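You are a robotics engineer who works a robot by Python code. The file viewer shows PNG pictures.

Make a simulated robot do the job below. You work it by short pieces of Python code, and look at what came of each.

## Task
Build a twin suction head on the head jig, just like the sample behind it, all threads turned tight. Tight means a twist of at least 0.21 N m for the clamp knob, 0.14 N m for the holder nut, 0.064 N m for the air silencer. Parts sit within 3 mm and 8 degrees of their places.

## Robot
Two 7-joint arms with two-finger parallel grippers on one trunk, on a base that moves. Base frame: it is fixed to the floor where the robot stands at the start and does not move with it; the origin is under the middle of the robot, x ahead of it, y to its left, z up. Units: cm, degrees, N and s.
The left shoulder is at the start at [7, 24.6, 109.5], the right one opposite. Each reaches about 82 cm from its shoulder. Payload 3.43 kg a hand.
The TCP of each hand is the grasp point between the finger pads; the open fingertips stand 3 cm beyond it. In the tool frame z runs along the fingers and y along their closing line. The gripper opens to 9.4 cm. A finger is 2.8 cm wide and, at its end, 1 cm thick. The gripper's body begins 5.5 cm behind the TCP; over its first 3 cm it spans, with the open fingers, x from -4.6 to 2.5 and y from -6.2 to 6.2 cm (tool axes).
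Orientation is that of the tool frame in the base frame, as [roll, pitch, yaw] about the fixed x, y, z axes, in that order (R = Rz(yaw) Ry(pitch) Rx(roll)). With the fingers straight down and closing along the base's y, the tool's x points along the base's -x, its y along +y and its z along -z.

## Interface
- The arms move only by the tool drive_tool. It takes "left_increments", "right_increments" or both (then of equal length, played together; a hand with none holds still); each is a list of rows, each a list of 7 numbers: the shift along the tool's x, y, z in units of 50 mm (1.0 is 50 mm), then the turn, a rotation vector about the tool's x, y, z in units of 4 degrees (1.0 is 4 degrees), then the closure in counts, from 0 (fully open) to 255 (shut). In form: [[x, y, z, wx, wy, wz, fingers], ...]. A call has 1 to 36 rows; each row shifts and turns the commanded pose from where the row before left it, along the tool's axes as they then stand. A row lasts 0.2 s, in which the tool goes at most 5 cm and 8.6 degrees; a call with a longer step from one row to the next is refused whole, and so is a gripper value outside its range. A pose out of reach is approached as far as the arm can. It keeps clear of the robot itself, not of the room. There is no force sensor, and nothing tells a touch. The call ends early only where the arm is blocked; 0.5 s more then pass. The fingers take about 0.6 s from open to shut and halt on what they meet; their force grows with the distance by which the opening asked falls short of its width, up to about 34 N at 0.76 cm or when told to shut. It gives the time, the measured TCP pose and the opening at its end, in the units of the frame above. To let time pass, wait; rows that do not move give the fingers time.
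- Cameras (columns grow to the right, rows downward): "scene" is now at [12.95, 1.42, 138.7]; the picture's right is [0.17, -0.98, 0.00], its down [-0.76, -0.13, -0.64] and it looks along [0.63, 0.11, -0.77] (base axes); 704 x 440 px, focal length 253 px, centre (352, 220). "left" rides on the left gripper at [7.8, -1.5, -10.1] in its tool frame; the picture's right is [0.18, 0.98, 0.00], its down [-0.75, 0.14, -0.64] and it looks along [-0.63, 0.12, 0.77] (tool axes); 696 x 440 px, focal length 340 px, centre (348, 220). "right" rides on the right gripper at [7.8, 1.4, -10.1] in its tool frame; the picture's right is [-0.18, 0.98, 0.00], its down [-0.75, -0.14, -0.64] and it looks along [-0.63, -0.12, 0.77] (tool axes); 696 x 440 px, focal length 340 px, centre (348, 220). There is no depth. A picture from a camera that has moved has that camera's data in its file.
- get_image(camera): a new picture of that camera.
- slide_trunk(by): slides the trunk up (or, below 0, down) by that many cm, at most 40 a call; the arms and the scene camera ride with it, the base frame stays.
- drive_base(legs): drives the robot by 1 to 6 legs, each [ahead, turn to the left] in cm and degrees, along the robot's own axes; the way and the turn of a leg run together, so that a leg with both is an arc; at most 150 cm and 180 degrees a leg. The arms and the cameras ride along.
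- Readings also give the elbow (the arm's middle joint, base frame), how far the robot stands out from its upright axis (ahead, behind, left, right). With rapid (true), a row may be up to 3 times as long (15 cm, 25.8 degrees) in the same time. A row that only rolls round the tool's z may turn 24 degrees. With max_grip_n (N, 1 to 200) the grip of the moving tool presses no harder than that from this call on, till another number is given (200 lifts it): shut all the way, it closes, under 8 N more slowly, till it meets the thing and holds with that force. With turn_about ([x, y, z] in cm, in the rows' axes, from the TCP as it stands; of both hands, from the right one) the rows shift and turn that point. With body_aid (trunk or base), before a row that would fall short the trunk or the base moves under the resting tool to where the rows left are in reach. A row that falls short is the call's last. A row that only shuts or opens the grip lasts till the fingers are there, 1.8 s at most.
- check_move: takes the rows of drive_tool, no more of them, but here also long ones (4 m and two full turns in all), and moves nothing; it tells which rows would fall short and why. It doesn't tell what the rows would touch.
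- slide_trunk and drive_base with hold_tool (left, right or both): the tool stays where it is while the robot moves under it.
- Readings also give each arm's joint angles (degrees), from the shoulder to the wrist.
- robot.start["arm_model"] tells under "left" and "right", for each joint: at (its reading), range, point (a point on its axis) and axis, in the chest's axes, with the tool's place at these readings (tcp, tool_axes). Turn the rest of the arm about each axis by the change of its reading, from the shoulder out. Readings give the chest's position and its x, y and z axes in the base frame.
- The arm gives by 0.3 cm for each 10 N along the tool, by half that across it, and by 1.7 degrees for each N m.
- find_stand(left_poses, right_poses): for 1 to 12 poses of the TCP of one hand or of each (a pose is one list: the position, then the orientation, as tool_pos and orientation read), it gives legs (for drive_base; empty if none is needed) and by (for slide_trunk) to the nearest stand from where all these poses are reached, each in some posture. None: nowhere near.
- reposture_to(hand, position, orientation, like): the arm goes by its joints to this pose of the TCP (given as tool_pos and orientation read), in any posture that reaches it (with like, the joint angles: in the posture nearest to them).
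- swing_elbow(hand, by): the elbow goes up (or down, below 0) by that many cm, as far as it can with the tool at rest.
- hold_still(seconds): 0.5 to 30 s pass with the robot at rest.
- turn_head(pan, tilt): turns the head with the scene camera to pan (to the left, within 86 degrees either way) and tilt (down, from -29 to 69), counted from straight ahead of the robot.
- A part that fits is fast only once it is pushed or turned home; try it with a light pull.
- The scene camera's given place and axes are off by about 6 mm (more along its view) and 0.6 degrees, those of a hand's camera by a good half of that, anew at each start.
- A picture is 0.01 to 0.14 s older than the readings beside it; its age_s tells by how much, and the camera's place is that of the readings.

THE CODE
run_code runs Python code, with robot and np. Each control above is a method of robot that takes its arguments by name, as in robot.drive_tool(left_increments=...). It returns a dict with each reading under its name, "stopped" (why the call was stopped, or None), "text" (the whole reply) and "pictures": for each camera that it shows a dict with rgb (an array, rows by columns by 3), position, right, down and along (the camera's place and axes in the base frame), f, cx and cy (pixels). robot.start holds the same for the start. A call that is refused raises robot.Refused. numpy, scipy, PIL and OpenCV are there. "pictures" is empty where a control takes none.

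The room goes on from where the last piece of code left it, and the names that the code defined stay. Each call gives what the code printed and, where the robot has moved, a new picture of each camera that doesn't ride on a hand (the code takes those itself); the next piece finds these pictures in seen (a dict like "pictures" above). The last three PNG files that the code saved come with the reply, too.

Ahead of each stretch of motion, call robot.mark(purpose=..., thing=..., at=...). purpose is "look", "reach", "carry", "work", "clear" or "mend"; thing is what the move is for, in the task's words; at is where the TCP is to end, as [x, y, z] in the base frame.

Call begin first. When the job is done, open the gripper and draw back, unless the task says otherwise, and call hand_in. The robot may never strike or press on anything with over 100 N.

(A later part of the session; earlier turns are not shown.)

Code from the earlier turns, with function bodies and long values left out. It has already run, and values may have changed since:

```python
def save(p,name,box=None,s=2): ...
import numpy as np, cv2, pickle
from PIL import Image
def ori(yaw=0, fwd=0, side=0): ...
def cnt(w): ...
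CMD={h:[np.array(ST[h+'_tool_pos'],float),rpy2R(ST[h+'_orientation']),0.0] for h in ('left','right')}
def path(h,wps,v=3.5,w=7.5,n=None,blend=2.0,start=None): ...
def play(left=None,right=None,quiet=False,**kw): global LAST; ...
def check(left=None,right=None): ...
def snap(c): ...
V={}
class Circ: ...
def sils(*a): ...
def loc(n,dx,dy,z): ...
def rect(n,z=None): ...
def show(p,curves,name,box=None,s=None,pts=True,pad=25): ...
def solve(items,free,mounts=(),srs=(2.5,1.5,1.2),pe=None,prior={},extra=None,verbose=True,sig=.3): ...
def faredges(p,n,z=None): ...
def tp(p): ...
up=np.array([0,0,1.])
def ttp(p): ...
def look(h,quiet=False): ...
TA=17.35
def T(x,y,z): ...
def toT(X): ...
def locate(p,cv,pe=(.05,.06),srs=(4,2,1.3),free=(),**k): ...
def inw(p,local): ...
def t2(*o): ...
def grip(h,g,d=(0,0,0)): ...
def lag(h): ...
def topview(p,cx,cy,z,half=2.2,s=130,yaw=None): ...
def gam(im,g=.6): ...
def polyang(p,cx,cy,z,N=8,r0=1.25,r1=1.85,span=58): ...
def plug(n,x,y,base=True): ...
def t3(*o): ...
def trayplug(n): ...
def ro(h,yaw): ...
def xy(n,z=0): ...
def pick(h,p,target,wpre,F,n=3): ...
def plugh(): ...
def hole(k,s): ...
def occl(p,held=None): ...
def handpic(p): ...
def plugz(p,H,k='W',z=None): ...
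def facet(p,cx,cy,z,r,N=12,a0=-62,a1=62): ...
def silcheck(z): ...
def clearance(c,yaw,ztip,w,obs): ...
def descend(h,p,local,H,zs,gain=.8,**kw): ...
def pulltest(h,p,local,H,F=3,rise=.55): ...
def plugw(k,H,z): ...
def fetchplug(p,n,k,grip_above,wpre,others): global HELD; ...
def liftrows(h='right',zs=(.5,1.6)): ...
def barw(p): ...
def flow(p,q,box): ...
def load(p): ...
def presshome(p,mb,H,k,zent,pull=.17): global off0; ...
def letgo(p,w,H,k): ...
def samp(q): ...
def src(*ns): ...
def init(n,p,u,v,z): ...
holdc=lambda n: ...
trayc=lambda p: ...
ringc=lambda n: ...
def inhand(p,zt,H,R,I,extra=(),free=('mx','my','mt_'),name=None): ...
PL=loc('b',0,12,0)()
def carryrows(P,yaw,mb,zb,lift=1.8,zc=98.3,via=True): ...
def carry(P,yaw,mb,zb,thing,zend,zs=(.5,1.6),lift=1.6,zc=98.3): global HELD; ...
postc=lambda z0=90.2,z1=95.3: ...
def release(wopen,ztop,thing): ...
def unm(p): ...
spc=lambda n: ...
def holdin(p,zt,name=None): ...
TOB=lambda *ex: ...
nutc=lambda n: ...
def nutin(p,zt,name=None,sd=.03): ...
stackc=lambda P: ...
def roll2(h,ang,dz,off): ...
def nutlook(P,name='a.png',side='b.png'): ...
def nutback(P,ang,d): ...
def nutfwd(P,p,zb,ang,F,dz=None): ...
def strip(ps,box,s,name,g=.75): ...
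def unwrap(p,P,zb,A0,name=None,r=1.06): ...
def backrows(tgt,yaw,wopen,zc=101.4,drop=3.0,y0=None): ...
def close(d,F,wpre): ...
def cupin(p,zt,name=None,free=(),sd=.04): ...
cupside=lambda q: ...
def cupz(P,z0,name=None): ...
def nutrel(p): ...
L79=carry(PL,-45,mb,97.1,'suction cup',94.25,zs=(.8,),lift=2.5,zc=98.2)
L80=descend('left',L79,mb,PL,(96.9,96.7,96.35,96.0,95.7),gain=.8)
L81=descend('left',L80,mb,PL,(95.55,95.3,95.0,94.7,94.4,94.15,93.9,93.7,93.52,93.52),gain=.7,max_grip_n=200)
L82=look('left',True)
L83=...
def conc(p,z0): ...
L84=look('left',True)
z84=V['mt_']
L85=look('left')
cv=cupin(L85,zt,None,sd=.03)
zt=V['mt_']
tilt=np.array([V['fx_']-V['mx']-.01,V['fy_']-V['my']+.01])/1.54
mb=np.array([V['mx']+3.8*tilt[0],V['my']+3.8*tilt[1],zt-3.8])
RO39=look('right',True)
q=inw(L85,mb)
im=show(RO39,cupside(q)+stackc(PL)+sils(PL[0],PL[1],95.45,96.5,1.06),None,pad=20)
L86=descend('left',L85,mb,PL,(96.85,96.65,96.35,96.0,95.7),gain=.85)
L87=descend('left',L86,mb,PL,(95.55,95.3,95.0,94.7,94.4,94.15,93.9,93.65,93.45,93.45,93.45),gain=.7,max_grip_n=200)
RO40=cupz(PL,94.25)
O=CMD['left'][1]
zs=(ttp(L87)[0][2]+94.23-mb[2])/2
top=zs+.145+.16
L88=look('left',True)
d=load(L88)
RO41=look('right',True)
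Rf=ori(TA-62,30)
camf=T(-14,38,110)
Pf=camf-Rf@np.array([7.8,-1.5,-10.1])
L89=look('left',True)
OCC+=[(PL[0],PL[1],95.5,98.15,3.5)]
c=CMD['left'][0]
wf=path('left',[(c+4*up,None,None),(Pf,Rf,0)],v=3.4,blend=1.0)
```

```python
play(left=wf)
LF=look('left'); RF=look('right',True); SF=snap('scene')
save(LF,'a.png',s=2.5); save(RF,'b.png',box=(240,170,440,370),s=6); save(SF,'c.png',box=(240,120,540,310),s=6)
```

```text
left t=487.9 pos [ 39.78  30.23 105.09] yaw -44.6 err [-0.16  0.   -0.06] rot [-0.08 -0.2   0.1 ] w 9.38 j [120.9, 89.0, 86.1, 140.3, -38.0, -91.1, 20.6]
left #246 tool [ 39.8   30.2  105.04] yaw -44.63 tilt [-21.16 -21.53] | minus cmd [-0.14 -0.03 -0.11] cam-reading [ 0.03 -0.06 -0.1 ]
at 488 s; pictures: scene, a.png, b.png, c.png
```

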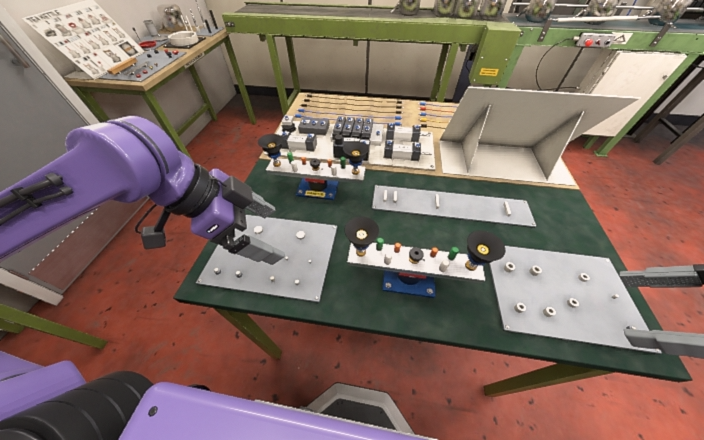

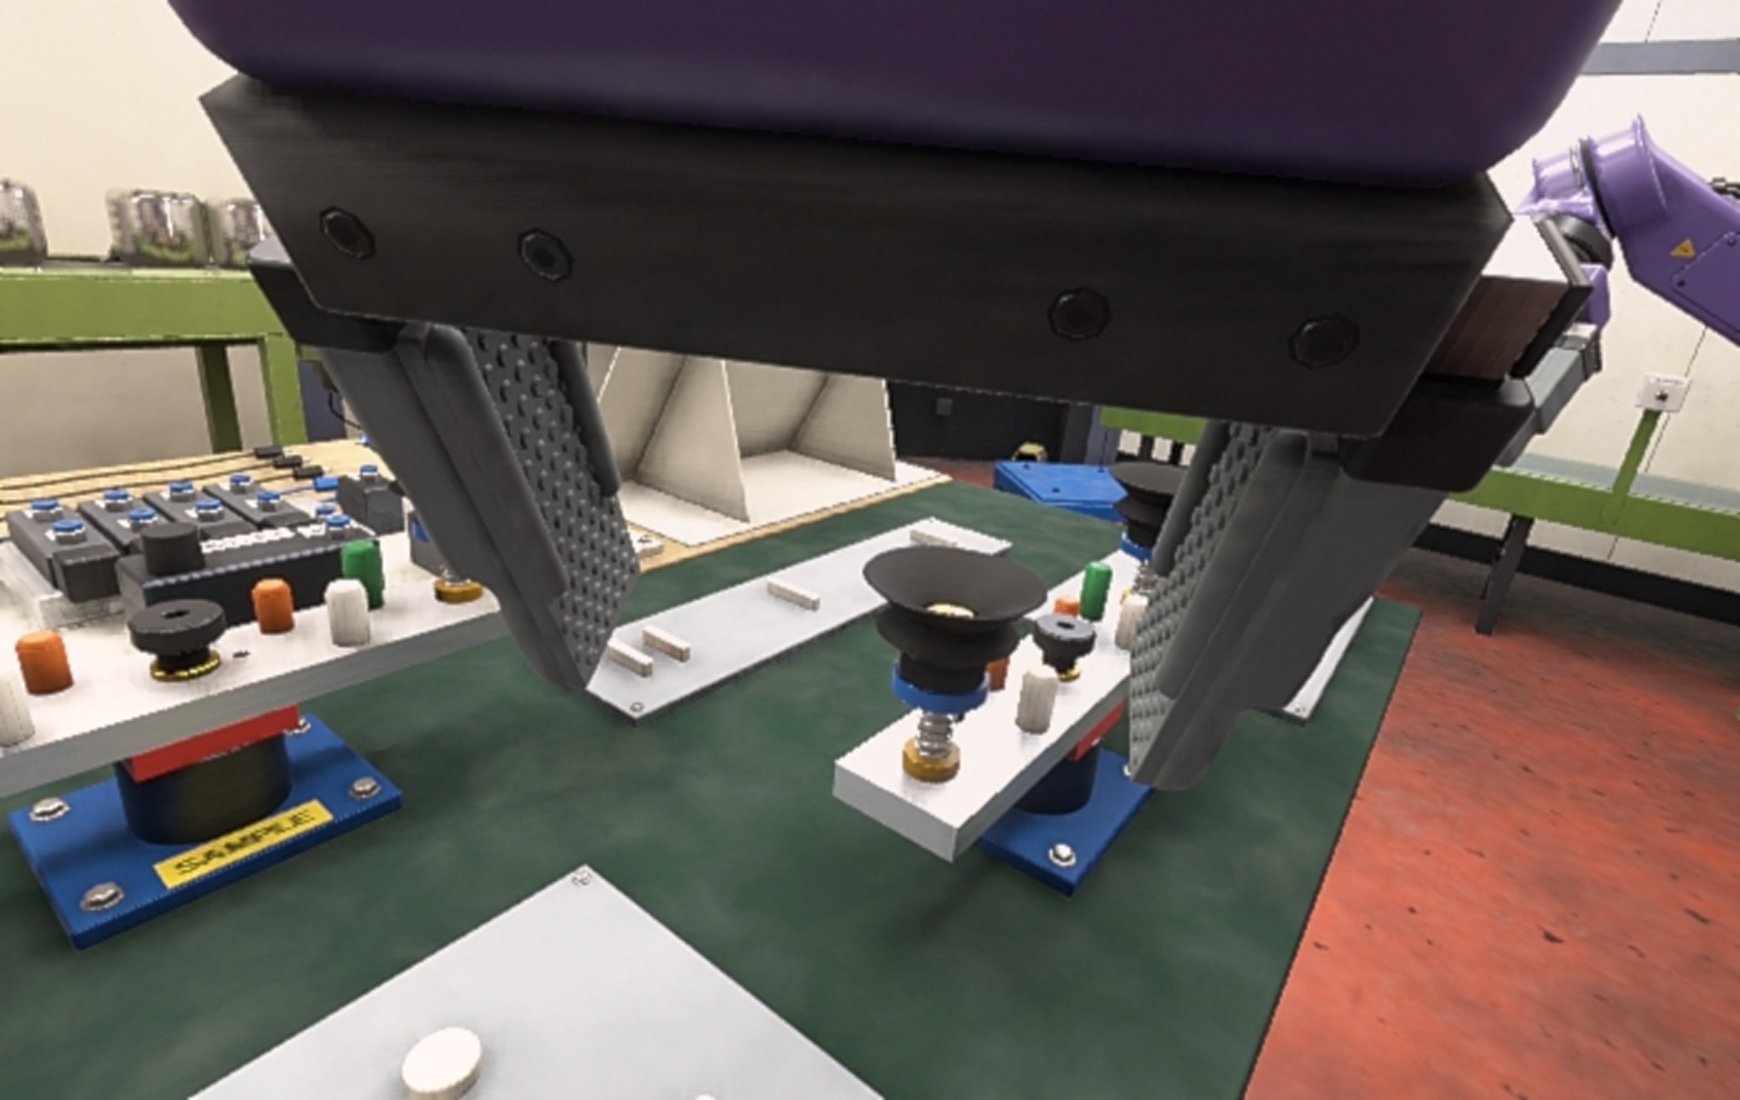

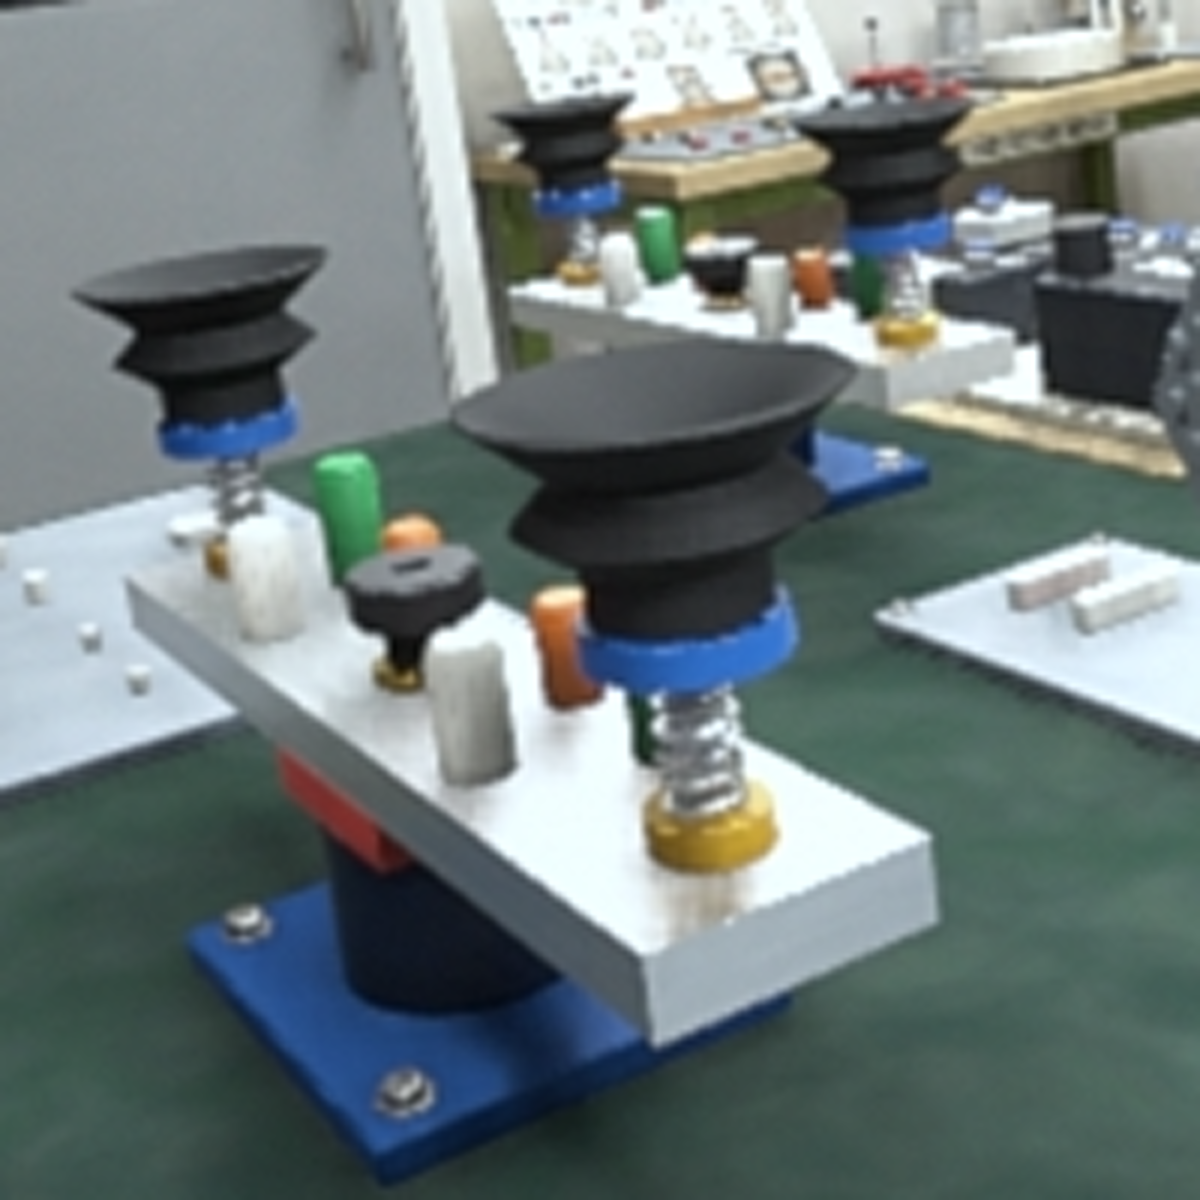

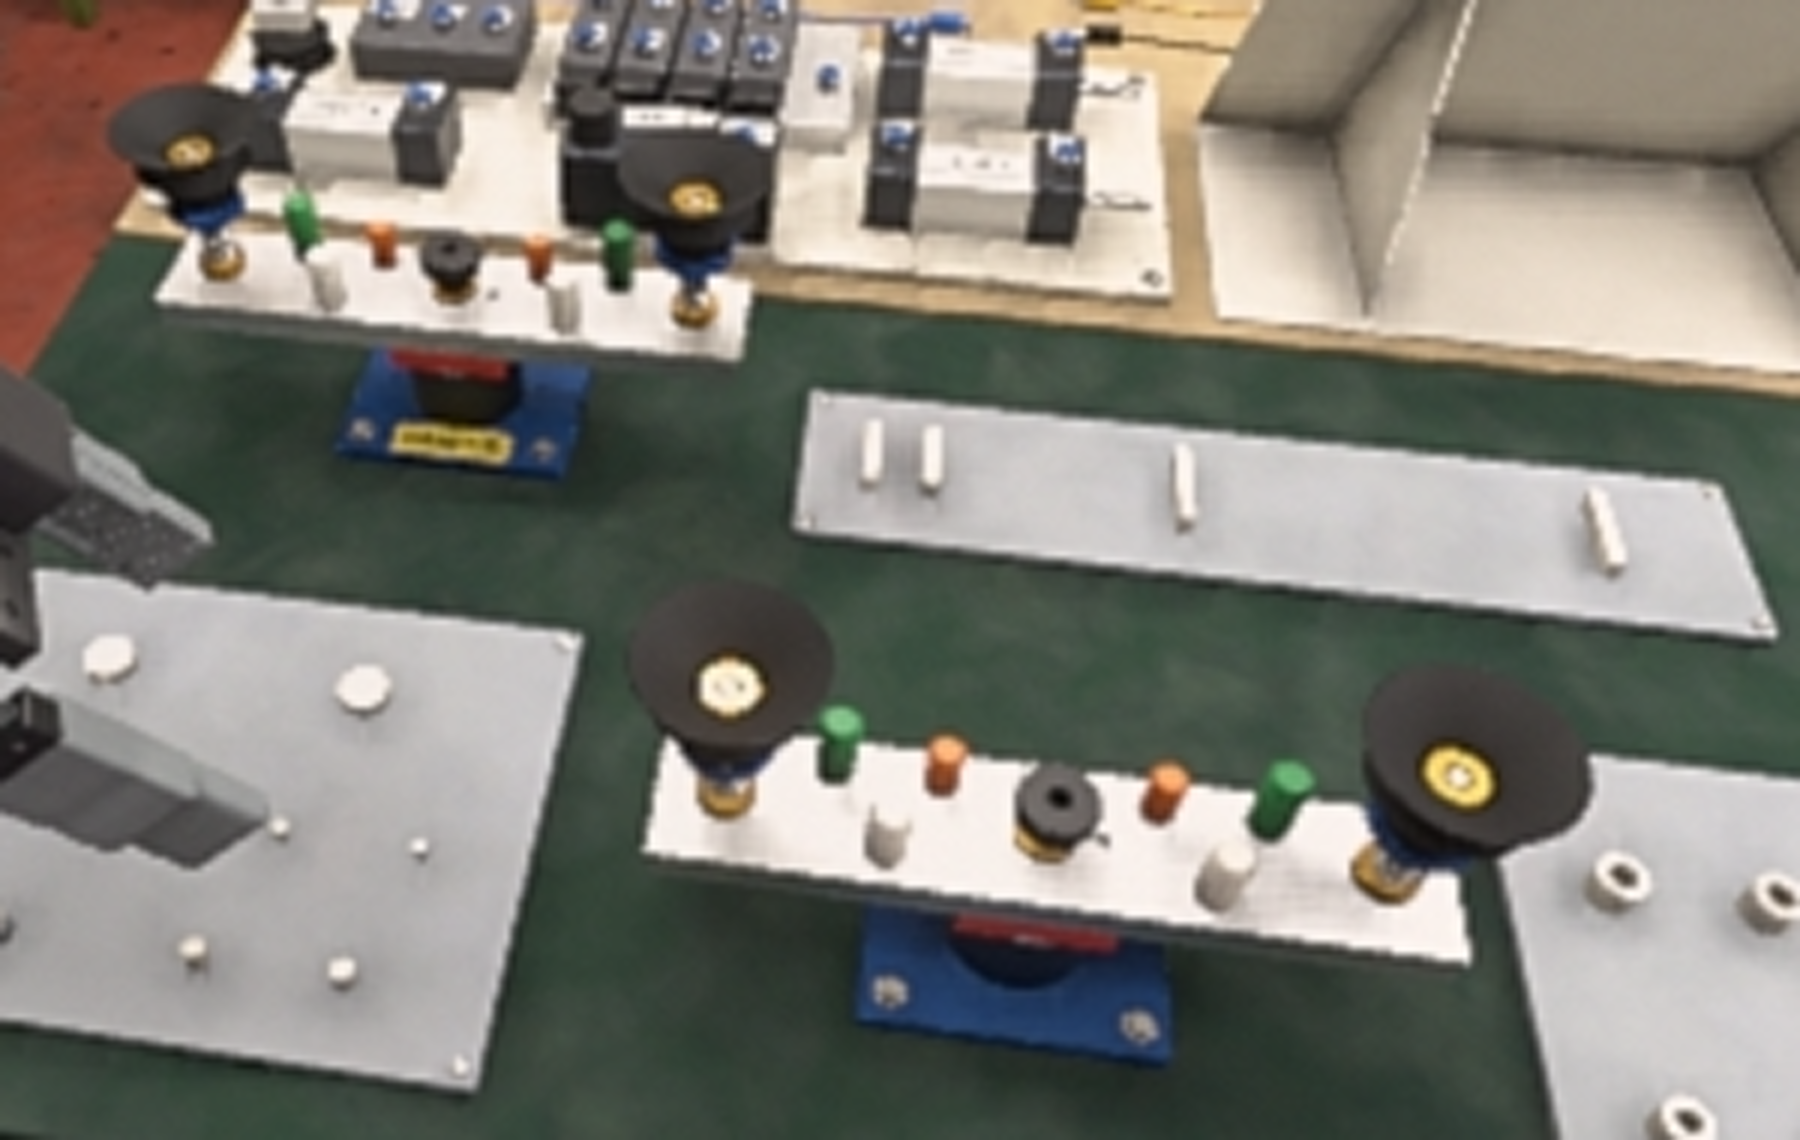

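```python
for p in (LF,RF): locate(unm(p) if False else p,rect('b')+faredges(p,'bt','rtz'),pe=(.08,.1),verbose=False)
def model(n):
    L=lambda x,y:loc(n,x,y,0)()
    out=[]
    for s in (1,-1):
        P=L(0,12*s); out+=[Circ(P[0],P[1],98.1,3.5),Circ(P[0],P[1],93.43,1.87,-80,80),Circ(P[0],P[1],89.8,1.2,-80,80)]
        for x,y,z,r in ((-1.6,5.9,92.6,.59),(1.6,4,92.1,.48),(1.6,8,93.1,.56)): Q=L(x,y*s); out.append(Circ(Q[0],Q[1],z,r))
    Q=L(0,0); return out+[Circ(Q[0],Q[1],92.35,1.5)]
for nm,n in (('built','b'),('sample','s')):
    for s in (1,-1):
        P=loc(n,0,12*s,0)(); V.update(kx_=P[0],ky_=P[1],kz_=98.1)
        solve([(RF,Circ('kx_','ky_','kz_',3.5,110,250)),(SF,Circ('kx_','ky_','kz_',3.5))],['kz_'],srs=(2,1.2),verbose=False); print(nm,s,'rim height',round(V['kz_'],2))
show(RF,model('b')+model('s'),'a.png',pad=15); show(LF,model('b'),'b.png',pad=15);
```

```text
e [ 0.12 -0.12  0.07  0.06  0.13  0.02] sd [0.44 0.49 0.55 0.59 0.55 0.64] tool [ 39.9   30.09 105.08]
e [ 0.01  0.06  0.04  0.01  0.05 -0.02] sd [0.5  0.59 0.45 0.39 0.4  0.6 ] tool [ 53.85 -27.36 103.15]
built 1 rim height 98.1
built -1 rim height 98.13
sample 1 rim height 97.98
sample -1 rim height 98.08
a.png box (236, 170, 418, 331) s 6.211
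b.png box (330, 170, 507, 328) s 6.329
at 488 s; pictures: a.png, b.png
```

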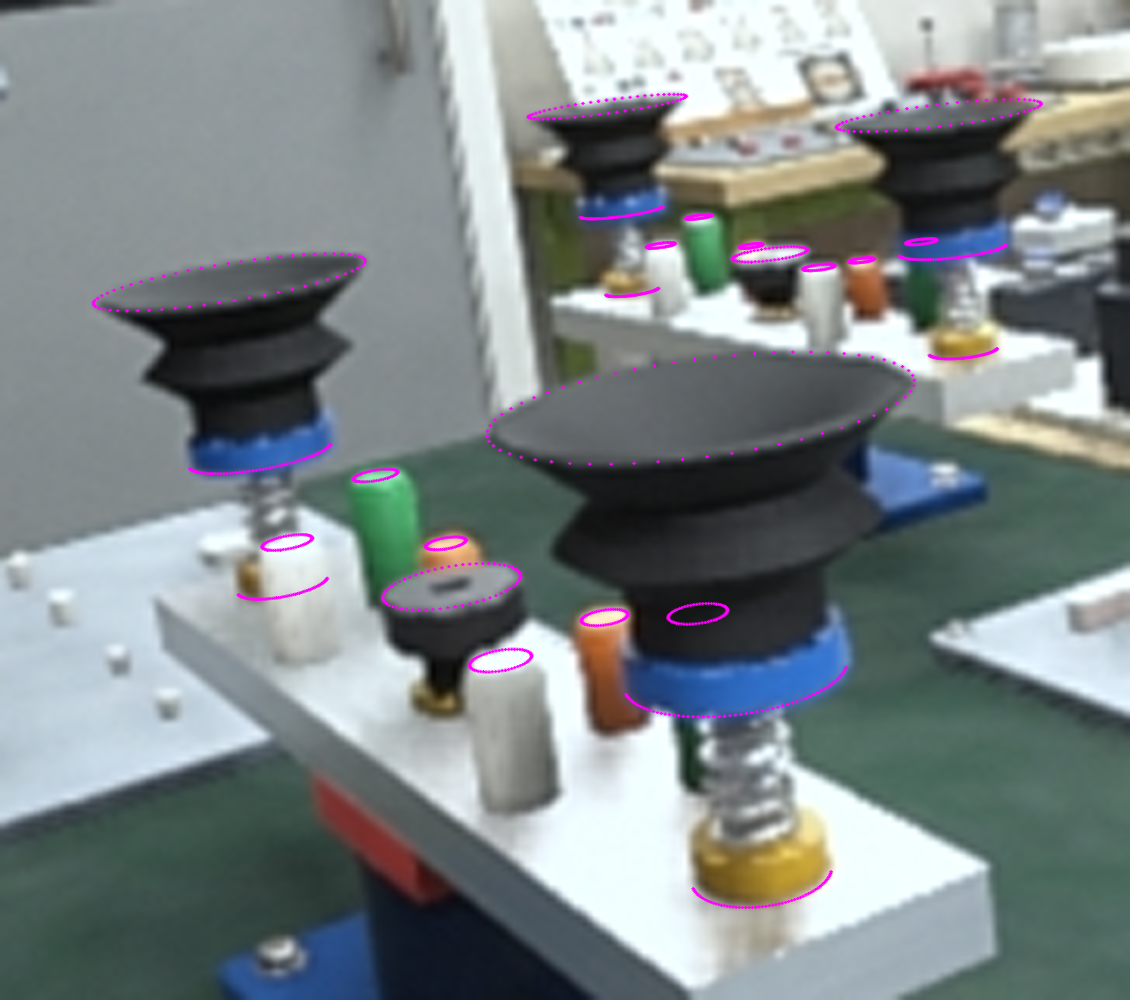

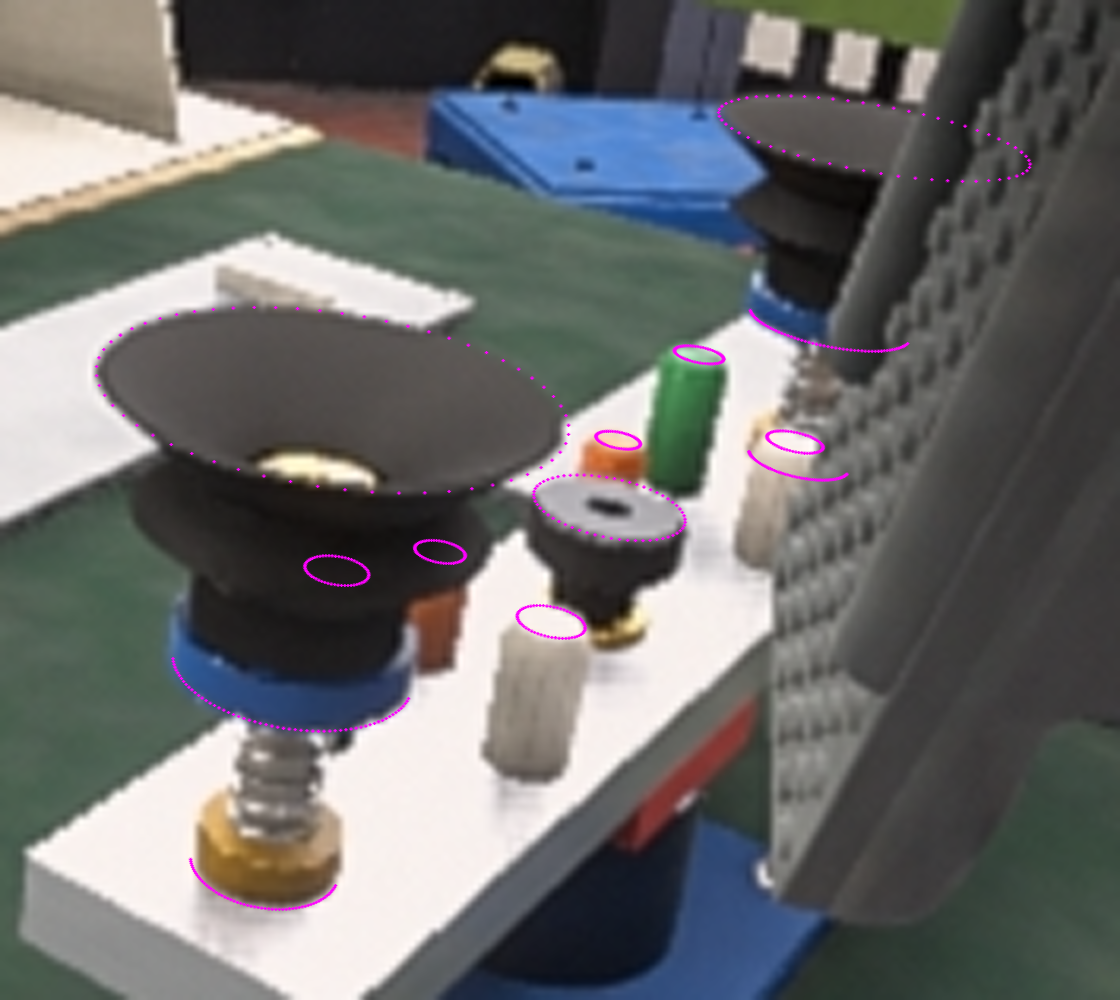

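Request:
hand_in()

```text
Handed in.
```

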